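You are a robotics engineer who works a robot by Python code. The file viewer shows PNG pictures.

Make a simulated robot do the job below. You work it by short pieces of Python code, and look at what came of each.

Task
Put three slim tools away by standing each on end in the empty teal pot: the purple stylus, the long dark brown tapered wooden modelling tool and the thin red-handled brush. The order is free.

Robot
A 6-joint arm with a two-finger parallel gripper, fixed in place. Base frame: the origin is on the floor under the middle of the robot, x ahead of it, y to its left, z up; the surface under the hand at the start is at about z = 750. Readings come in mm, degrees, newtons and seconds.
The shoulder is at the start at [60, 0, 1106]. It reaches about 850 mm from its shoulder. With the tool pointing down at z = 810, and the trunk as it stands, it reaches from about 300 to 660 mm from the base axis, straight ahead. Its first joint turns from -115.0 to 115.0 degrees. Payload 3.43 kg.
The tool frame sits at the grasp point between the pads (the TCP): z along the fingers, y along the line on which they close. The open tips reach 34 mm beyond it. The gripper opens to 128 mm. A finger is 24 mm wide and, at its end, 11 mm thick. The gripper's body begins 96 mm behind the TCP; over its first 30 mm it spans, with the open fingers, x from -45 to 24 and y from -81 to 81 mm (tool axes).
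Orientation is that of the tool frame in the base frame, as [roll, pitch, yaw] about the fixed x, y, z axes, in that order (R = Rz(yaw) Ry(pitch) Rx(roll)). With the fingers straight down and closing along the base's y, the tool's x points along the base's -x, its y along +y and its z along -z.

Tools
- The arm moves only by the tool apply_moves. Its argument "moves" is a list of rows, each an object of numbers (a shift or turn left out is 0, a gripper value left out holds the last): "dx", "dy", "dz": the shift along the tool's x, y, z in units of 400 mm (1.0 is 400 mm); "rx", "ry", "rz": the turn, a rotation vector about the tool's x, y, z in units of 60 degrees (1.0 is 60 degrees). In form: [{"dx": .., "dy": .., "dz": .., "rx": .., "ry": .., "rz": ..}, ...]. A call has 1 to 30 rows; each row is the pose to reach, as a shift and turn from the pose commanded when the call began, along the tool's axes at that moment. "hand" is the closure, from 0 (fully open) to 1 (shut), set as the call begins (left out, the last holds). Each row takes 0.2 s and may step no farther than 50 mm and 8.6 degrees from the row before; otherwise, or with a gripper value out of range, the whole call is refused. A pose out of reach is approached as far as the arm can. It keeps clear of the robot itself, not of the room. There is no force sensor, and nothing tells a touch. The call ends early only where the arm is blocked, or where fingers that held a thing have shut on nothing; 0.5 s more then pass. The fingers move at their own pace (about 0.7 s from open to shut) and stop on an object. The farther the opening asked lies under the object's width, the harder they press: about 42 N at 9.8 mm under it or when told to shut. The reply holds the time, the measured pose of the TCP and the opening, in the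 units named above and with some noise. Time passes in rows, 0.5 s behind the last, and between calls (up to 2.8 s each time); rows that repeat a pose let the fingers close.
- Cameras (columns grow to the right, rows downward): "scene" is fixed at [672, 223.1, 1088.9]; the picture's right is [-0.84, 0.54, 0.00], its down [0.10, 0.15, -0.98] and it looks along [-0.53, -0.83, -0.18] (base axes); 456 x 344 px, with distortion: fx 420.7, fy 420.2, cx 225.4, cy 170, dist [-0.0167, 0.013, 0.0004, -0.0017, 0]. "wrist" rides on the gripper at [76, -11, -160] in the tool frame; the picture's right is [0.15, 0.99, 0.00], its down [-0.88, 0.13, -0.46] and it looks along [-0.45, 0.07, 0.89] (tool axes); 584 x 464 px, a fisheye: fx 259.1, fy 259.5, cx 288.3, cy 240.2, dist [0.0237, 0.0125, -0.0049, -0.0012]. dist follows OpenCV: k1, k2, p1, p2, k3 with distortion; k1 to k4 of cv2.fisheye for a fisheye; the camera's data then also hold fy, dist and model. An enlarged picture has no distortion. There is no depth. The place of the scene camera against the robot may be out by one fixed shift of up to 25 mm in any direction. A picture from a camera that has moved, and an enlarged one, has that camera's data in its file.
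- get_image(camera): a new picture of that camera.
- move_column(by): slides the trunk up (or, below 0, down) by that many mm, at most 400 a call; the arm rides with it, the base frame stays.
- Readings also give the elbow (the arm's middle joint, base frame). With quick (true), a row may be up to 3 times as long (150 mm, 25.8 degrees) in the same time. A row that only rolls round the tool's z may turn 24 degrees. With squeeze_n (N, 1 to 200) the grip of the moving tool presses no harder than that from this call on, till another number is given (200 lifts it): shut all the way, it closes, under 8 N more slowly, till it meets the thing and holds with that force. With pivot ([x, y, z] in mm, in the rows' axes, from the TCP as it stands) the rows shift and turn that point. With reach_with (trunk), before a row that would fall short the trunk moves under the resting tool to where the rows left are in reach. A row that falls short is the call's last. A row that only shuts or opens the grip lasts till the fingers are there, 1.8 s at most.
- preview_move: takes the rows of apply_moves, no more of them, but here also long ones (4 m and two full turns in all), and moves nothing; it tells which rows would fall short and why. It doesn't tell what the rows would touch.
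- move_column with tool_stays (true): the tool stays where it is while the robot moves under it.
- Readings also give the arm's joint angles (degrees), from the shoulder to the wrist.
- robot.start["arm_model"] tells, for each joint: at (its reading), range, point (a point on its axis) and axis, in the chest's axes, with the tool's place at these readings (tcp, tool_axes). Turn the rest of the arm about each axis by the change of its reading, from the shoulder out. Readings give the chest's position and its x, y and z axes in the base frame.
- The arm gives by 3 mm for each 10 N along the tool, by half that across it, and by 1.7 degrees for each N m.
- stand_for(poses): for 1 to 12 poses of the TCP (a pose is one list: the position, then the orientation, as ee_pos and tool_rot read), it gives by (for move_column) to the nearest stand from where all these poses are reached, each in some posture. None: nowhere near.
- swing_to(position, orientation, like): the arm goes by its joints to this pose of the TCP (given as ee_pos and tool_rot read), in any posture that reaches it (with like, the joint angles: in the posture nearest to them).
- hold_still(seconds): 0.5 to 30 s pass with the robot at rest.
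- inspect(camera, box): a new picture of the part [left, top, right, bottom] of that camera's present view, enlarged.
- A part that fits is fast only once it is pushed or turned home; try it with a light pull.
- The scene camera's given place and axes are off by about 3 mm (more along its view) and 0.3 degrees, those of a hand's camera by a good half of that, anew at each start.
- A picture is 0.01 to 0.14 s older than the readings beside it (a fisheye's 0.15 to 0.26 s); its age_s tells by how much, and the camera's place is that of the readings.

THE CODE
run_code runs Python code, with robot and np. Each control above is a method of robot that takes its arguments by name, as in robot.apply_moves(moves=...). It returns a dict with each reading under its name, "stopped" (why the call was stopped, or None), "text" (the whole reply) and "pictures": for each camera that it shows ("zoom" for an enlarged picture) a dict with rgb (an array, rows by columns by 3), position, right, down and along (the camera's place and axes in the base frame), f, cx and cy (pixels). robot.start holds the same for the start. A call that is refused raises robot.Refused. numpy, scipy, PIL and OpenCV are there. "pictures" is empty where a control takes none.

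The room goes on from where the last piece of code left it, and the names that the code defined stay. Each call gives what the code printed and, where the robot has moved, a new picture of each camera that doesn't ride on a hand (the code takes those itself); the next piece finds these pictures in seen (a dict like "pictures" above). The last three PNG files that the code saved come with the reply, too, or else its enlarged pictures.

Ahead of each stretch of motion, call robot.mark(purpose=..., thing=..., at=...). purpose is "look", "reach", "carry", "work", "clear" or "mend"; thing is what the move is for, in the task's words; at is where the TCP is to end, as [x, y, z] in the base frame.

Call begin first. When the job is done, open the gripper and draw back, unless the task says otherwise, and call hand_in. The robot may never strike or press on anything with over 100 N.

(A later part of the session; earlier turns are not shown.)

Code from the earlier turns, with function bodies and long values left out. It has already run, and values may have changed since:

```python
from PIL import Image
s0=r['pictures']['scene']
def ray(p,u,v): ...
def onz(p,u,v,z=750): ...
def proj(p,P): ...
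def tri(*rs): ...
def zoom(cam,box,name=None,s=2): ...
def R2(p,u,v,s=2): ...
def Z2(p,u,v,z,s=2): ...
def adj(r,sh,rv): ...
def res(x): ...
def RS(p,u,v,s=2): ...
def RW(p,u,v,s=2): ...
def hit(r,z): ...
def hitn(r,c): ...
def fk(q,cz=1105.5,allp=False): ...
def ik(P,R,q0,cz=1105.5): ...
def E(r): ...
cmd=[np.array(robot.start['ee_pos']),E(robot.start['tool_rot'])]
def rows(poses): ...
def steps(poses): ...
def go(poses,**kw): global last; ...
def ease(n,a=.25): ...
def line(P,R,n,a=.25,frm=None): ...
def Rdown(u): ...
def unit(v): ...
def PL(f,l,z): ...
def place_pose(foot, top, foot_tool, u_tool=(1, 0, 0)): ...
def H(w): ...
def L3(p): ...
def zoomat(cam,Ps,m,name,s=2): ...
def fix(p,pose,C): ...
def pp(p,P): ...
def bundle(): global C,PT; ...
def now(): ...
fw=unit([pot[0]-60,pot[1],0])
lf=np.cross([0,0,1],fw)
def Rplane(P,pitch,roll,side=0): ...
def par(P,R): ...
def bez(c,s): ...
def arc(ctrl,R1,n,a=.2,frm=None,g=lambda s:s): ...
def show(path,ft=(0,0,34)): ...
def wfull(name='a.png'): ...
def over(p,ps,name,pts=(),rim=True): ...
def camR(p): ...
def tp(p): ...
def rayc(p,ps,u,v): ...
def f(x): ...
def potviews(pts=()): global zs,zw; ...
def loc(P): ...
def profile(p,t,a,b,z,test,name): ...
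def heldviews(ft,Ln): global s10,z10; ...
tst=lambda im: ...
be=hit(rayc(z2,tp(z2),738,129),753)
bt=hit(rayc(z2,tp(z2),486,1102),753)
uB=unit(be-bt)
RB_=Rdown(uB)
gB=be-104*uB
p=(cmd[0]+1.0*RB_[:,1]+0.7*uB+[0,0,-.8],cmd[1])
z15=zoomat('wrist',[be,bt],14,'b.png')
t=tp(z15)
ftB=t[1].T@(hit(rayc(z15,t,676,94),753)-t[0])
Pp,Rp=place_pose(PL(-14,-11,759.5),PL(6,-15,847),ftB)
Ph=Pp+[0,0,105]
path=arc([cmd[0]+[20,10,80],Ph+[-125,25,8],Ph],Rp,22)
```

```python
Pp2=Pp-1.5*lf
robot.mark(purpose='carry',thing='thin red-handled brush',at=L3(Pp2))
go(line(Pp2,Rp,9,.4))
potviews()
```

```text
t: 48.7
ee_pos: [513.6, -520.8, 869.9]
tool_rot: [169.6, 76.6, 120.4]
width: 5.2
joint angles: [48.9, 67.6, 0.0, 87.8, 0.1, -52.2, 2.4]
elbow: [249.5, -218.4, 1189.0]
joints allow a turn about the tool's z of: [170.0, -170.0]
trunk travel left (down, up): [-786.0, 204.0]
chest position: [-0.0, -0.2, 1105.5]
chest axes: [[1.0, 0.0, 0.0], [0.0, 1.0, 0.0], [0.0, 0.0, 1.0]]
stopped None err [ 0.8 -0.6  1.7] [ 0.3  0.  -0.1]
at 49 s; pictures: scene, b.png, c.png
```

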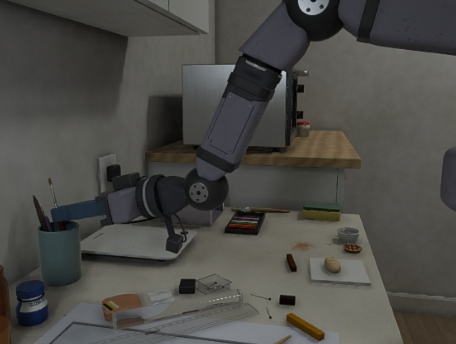

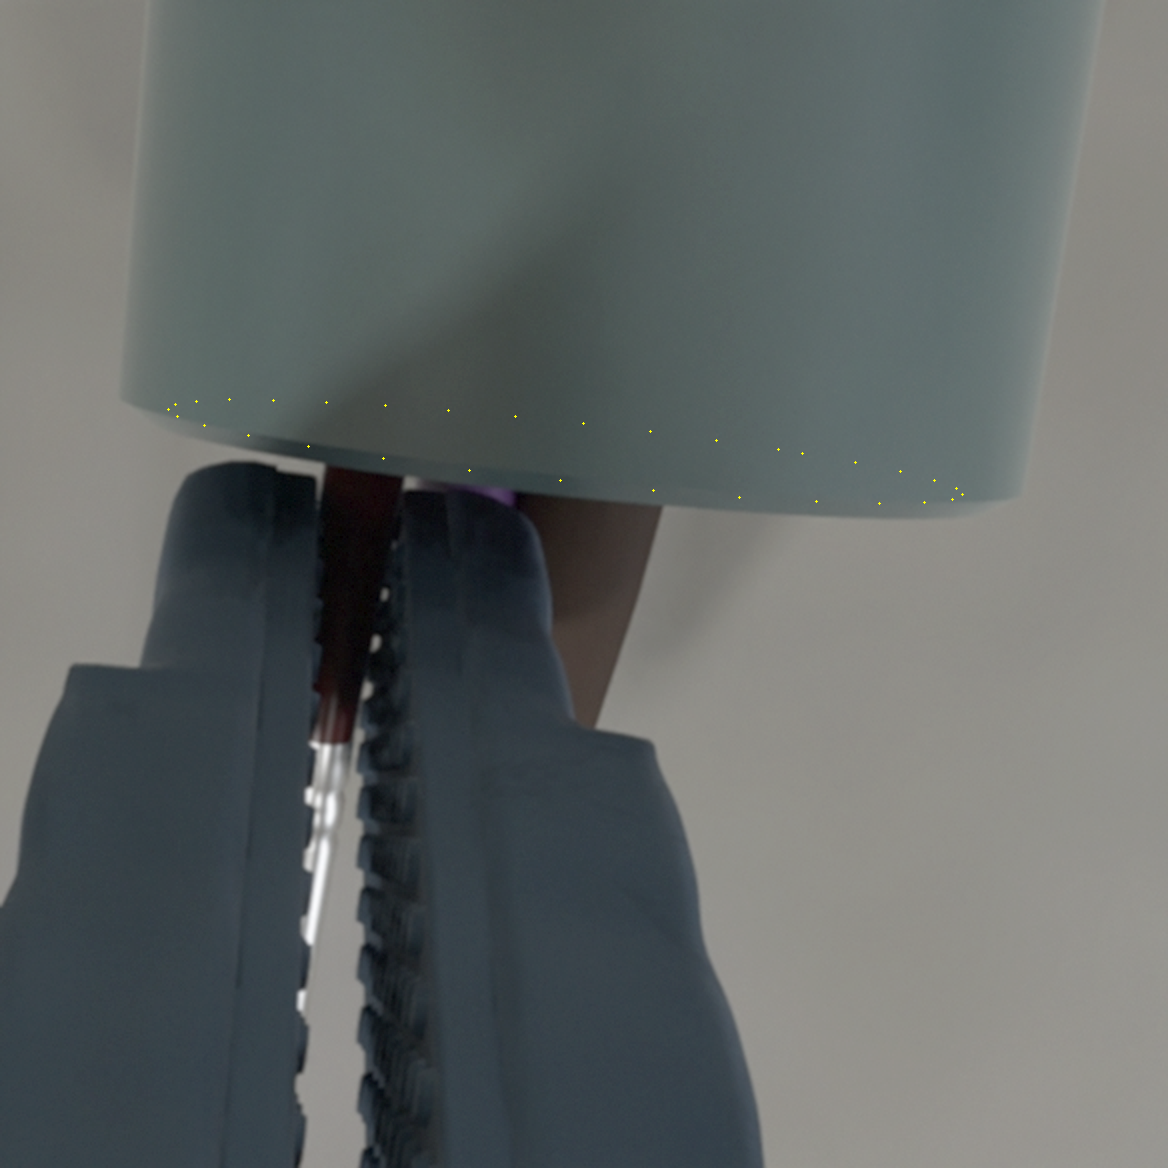

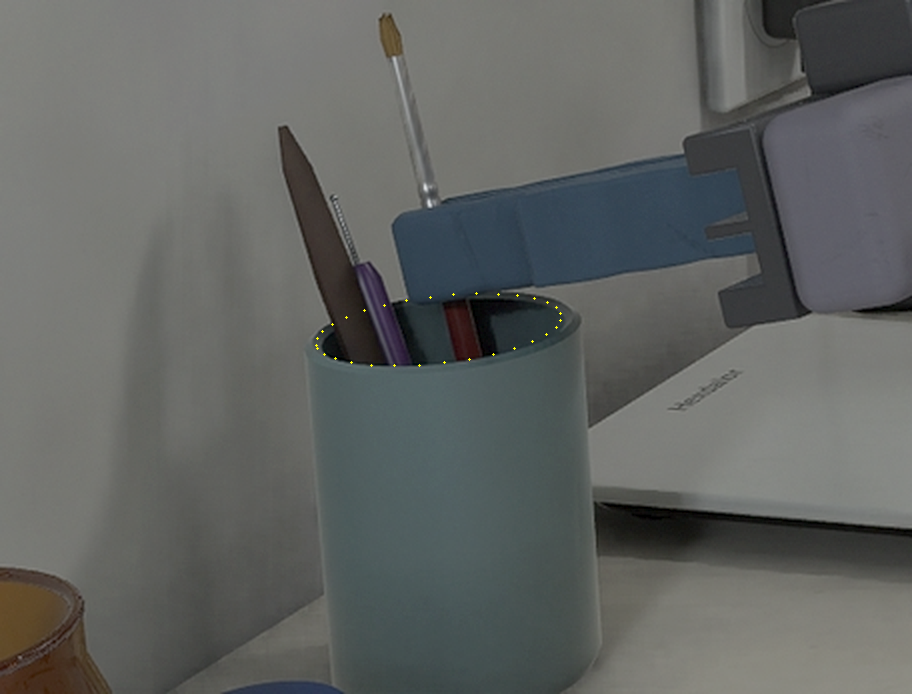

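```python
Pb=cmd[0]-50*cmd[1][:,2]+[0,0,12]
robot.mark(purpose='clear',thing='thin red-handled brush',at=L3(Pb))
go([tuple(cmd)]+line(Pb,cmd[1],4,.4),hand=H(18),squeeze_n=200)
potviews()
```

```text
t: 50.3
ee_pos: [481.3, -482.5, 892.6]
tool_rot: [169.8, 76.5, 120.6]
width: 18.3
joint angles: [48.9, 59.2, 0.0, 103.5, 0.1, -59.4, 2.4]
elbow: [239.2, -205.5, 1226.6]
joints allow a turn about the tool's z of: [170.0, -170.0]
trunk travel left (down, up): [-786.0, 204.0]
chest position: [-0.0, -0.2, 1105.4]
chest axes: [[1.0, 0.0, 0.0], [0.0, 1.0, 0.0], [0.0, 0.0, 1.0]]
stopped None err [0.6 1.  1.2] [ 0.4  0.1 -0.1]
at 50 s; pictures: scene, b.png, c.png
```

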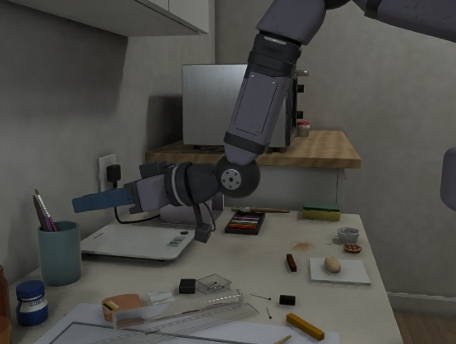

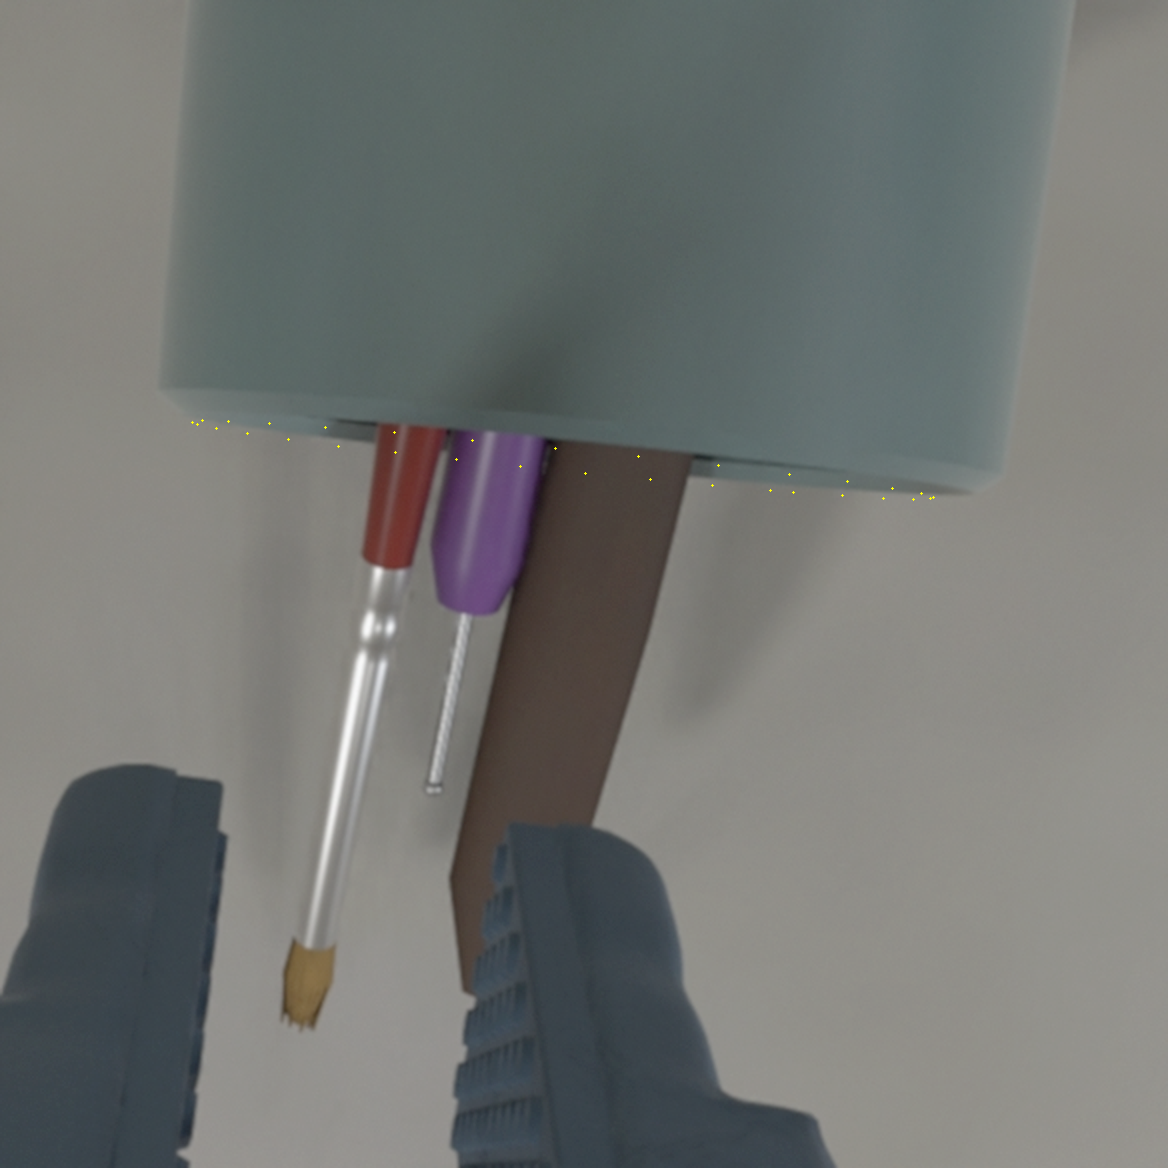

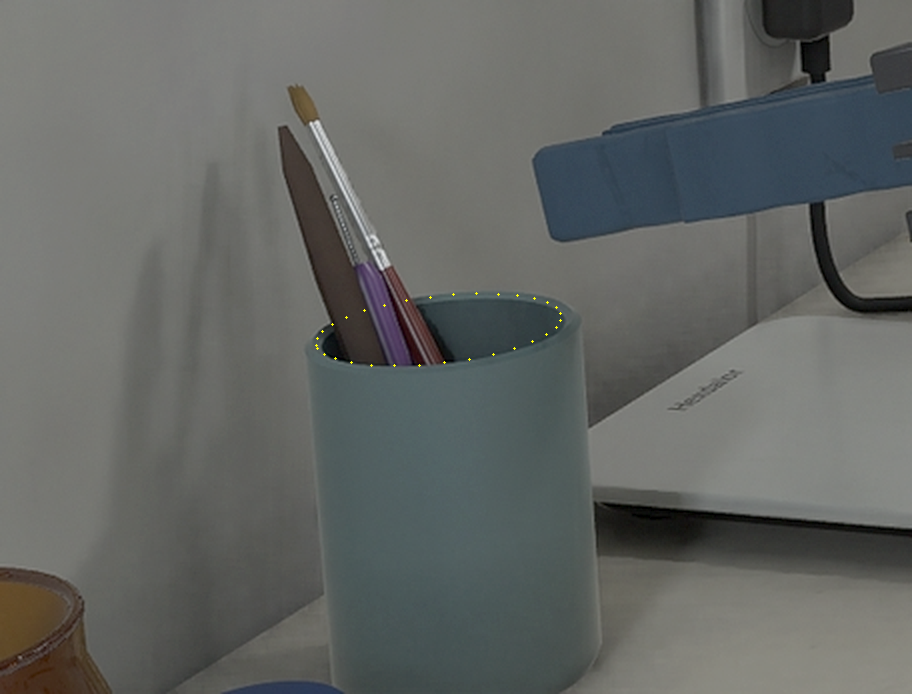

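```python
a,e=tri(rayc(zw,tp(zw),317,945),rayc(zs,None,313,122));b,e2=tri(rayc(zw,tp(zw),388,560),rayc(zs,None,387,268))
d=unit(b-a);print(loc(a),loc(b),e,e2,'foot',loc(b+114*d),'lean',np.degrees(np.arccos(-d[2])))
Pb=cmd[0]-55*fw+[0,0,75]
robot.mark(purpose='clear',thing='teal pot',at=L3(Pb))
go(arc([Pb],Rplane(Pb,20,2),6,.4),hand=0.0)
wfull('a.png')
zs=zoomat('scene',[PL(0,0,770),PL(0,0,910)],14,'b.png')
s=robot.get_image(camera='scene')['pictures']['scene']
Image.fromarray(np.vstack([s0['rgb'][170:],s['rgb'][170:]])).resize((1368,1044),Image.LANCZOS).save('c.png')
```

```text
[ 47.2 -15.8 895.4] [ 25.2 -12.9 857. ] [0.4, 0.4] [0.5, 0.5] foot [-31.2  -5.5 758.2] lean 29.918110273170885
t: 51.9
ee_pos: [443.1, -442.1, 967.0]
tool_rot: [174.8, 69.9, 125.4]
width: 127.9
joint angles: [49.1, 37.0, 0.0, 121.6, 0.0, -48.6, 1.9]
elbow: [194.0, -155.7, 1324.0]
joints allow a turn about the tool's z of: [170.0, -170.0]
trunk travel left (down, up): [-786.0, 204.0]
chest position: [-0.1, -0.1, 1105.4]
chest axes: [[1.0, 0.0, 0.0001], [0.0, 1.0, -0.0001], [-0.0001, 0.0001, 1.0]]
stopped None err [-0.5  0.8  0.6] [-0.1  0.1  0.1]
at 52 s; pictures: scene, a.png, b.png, c.png
```

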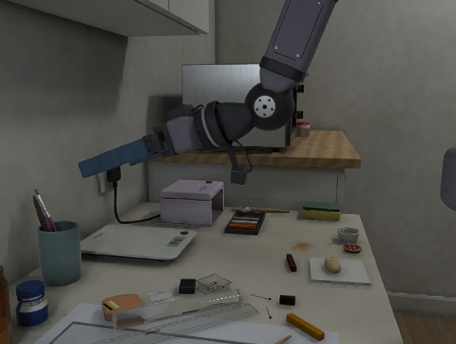

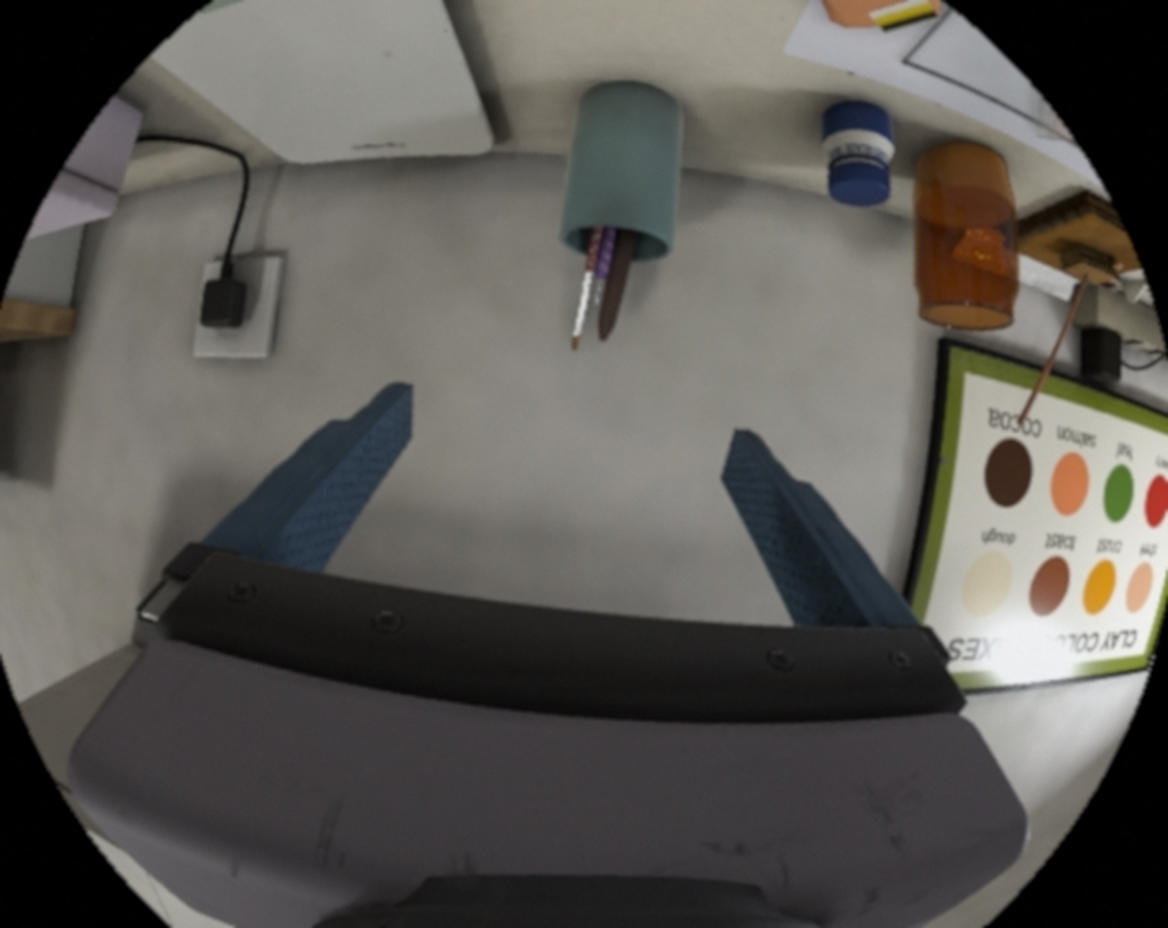

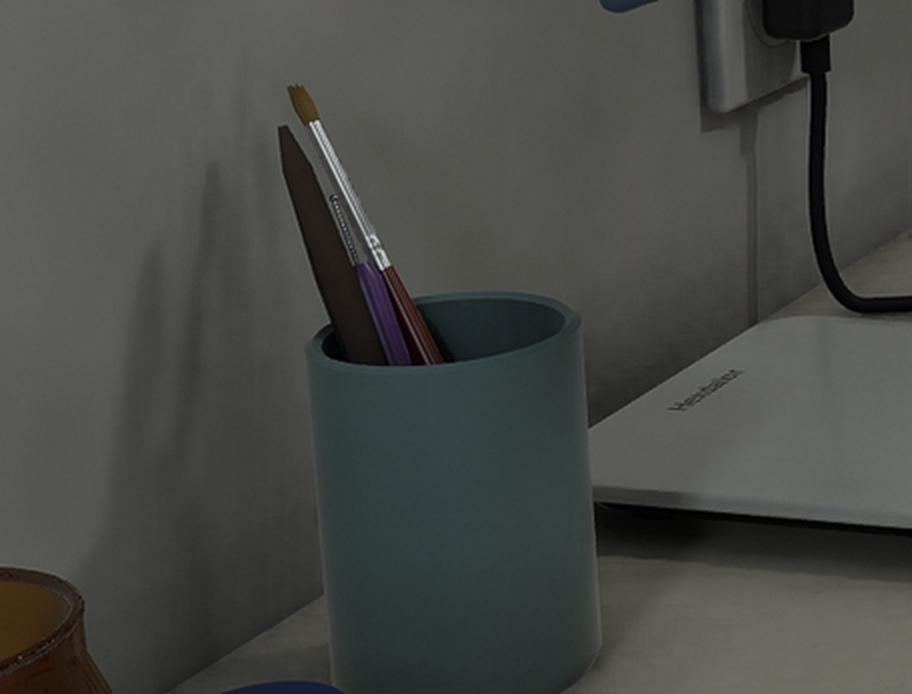

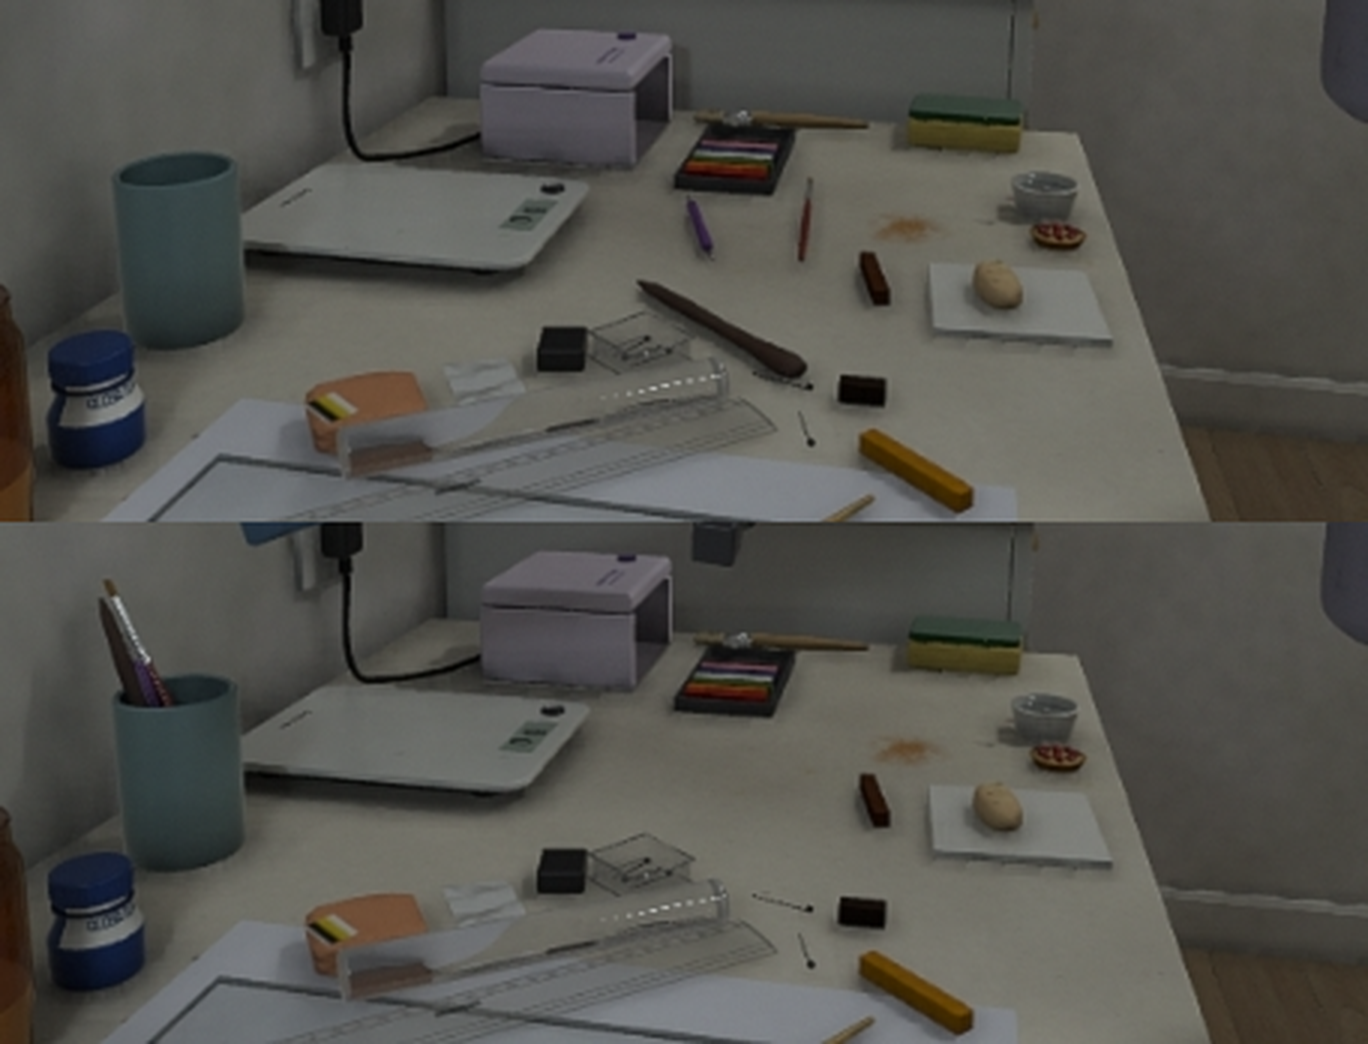

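Request:
hand_in()

```text
Handed in.
```

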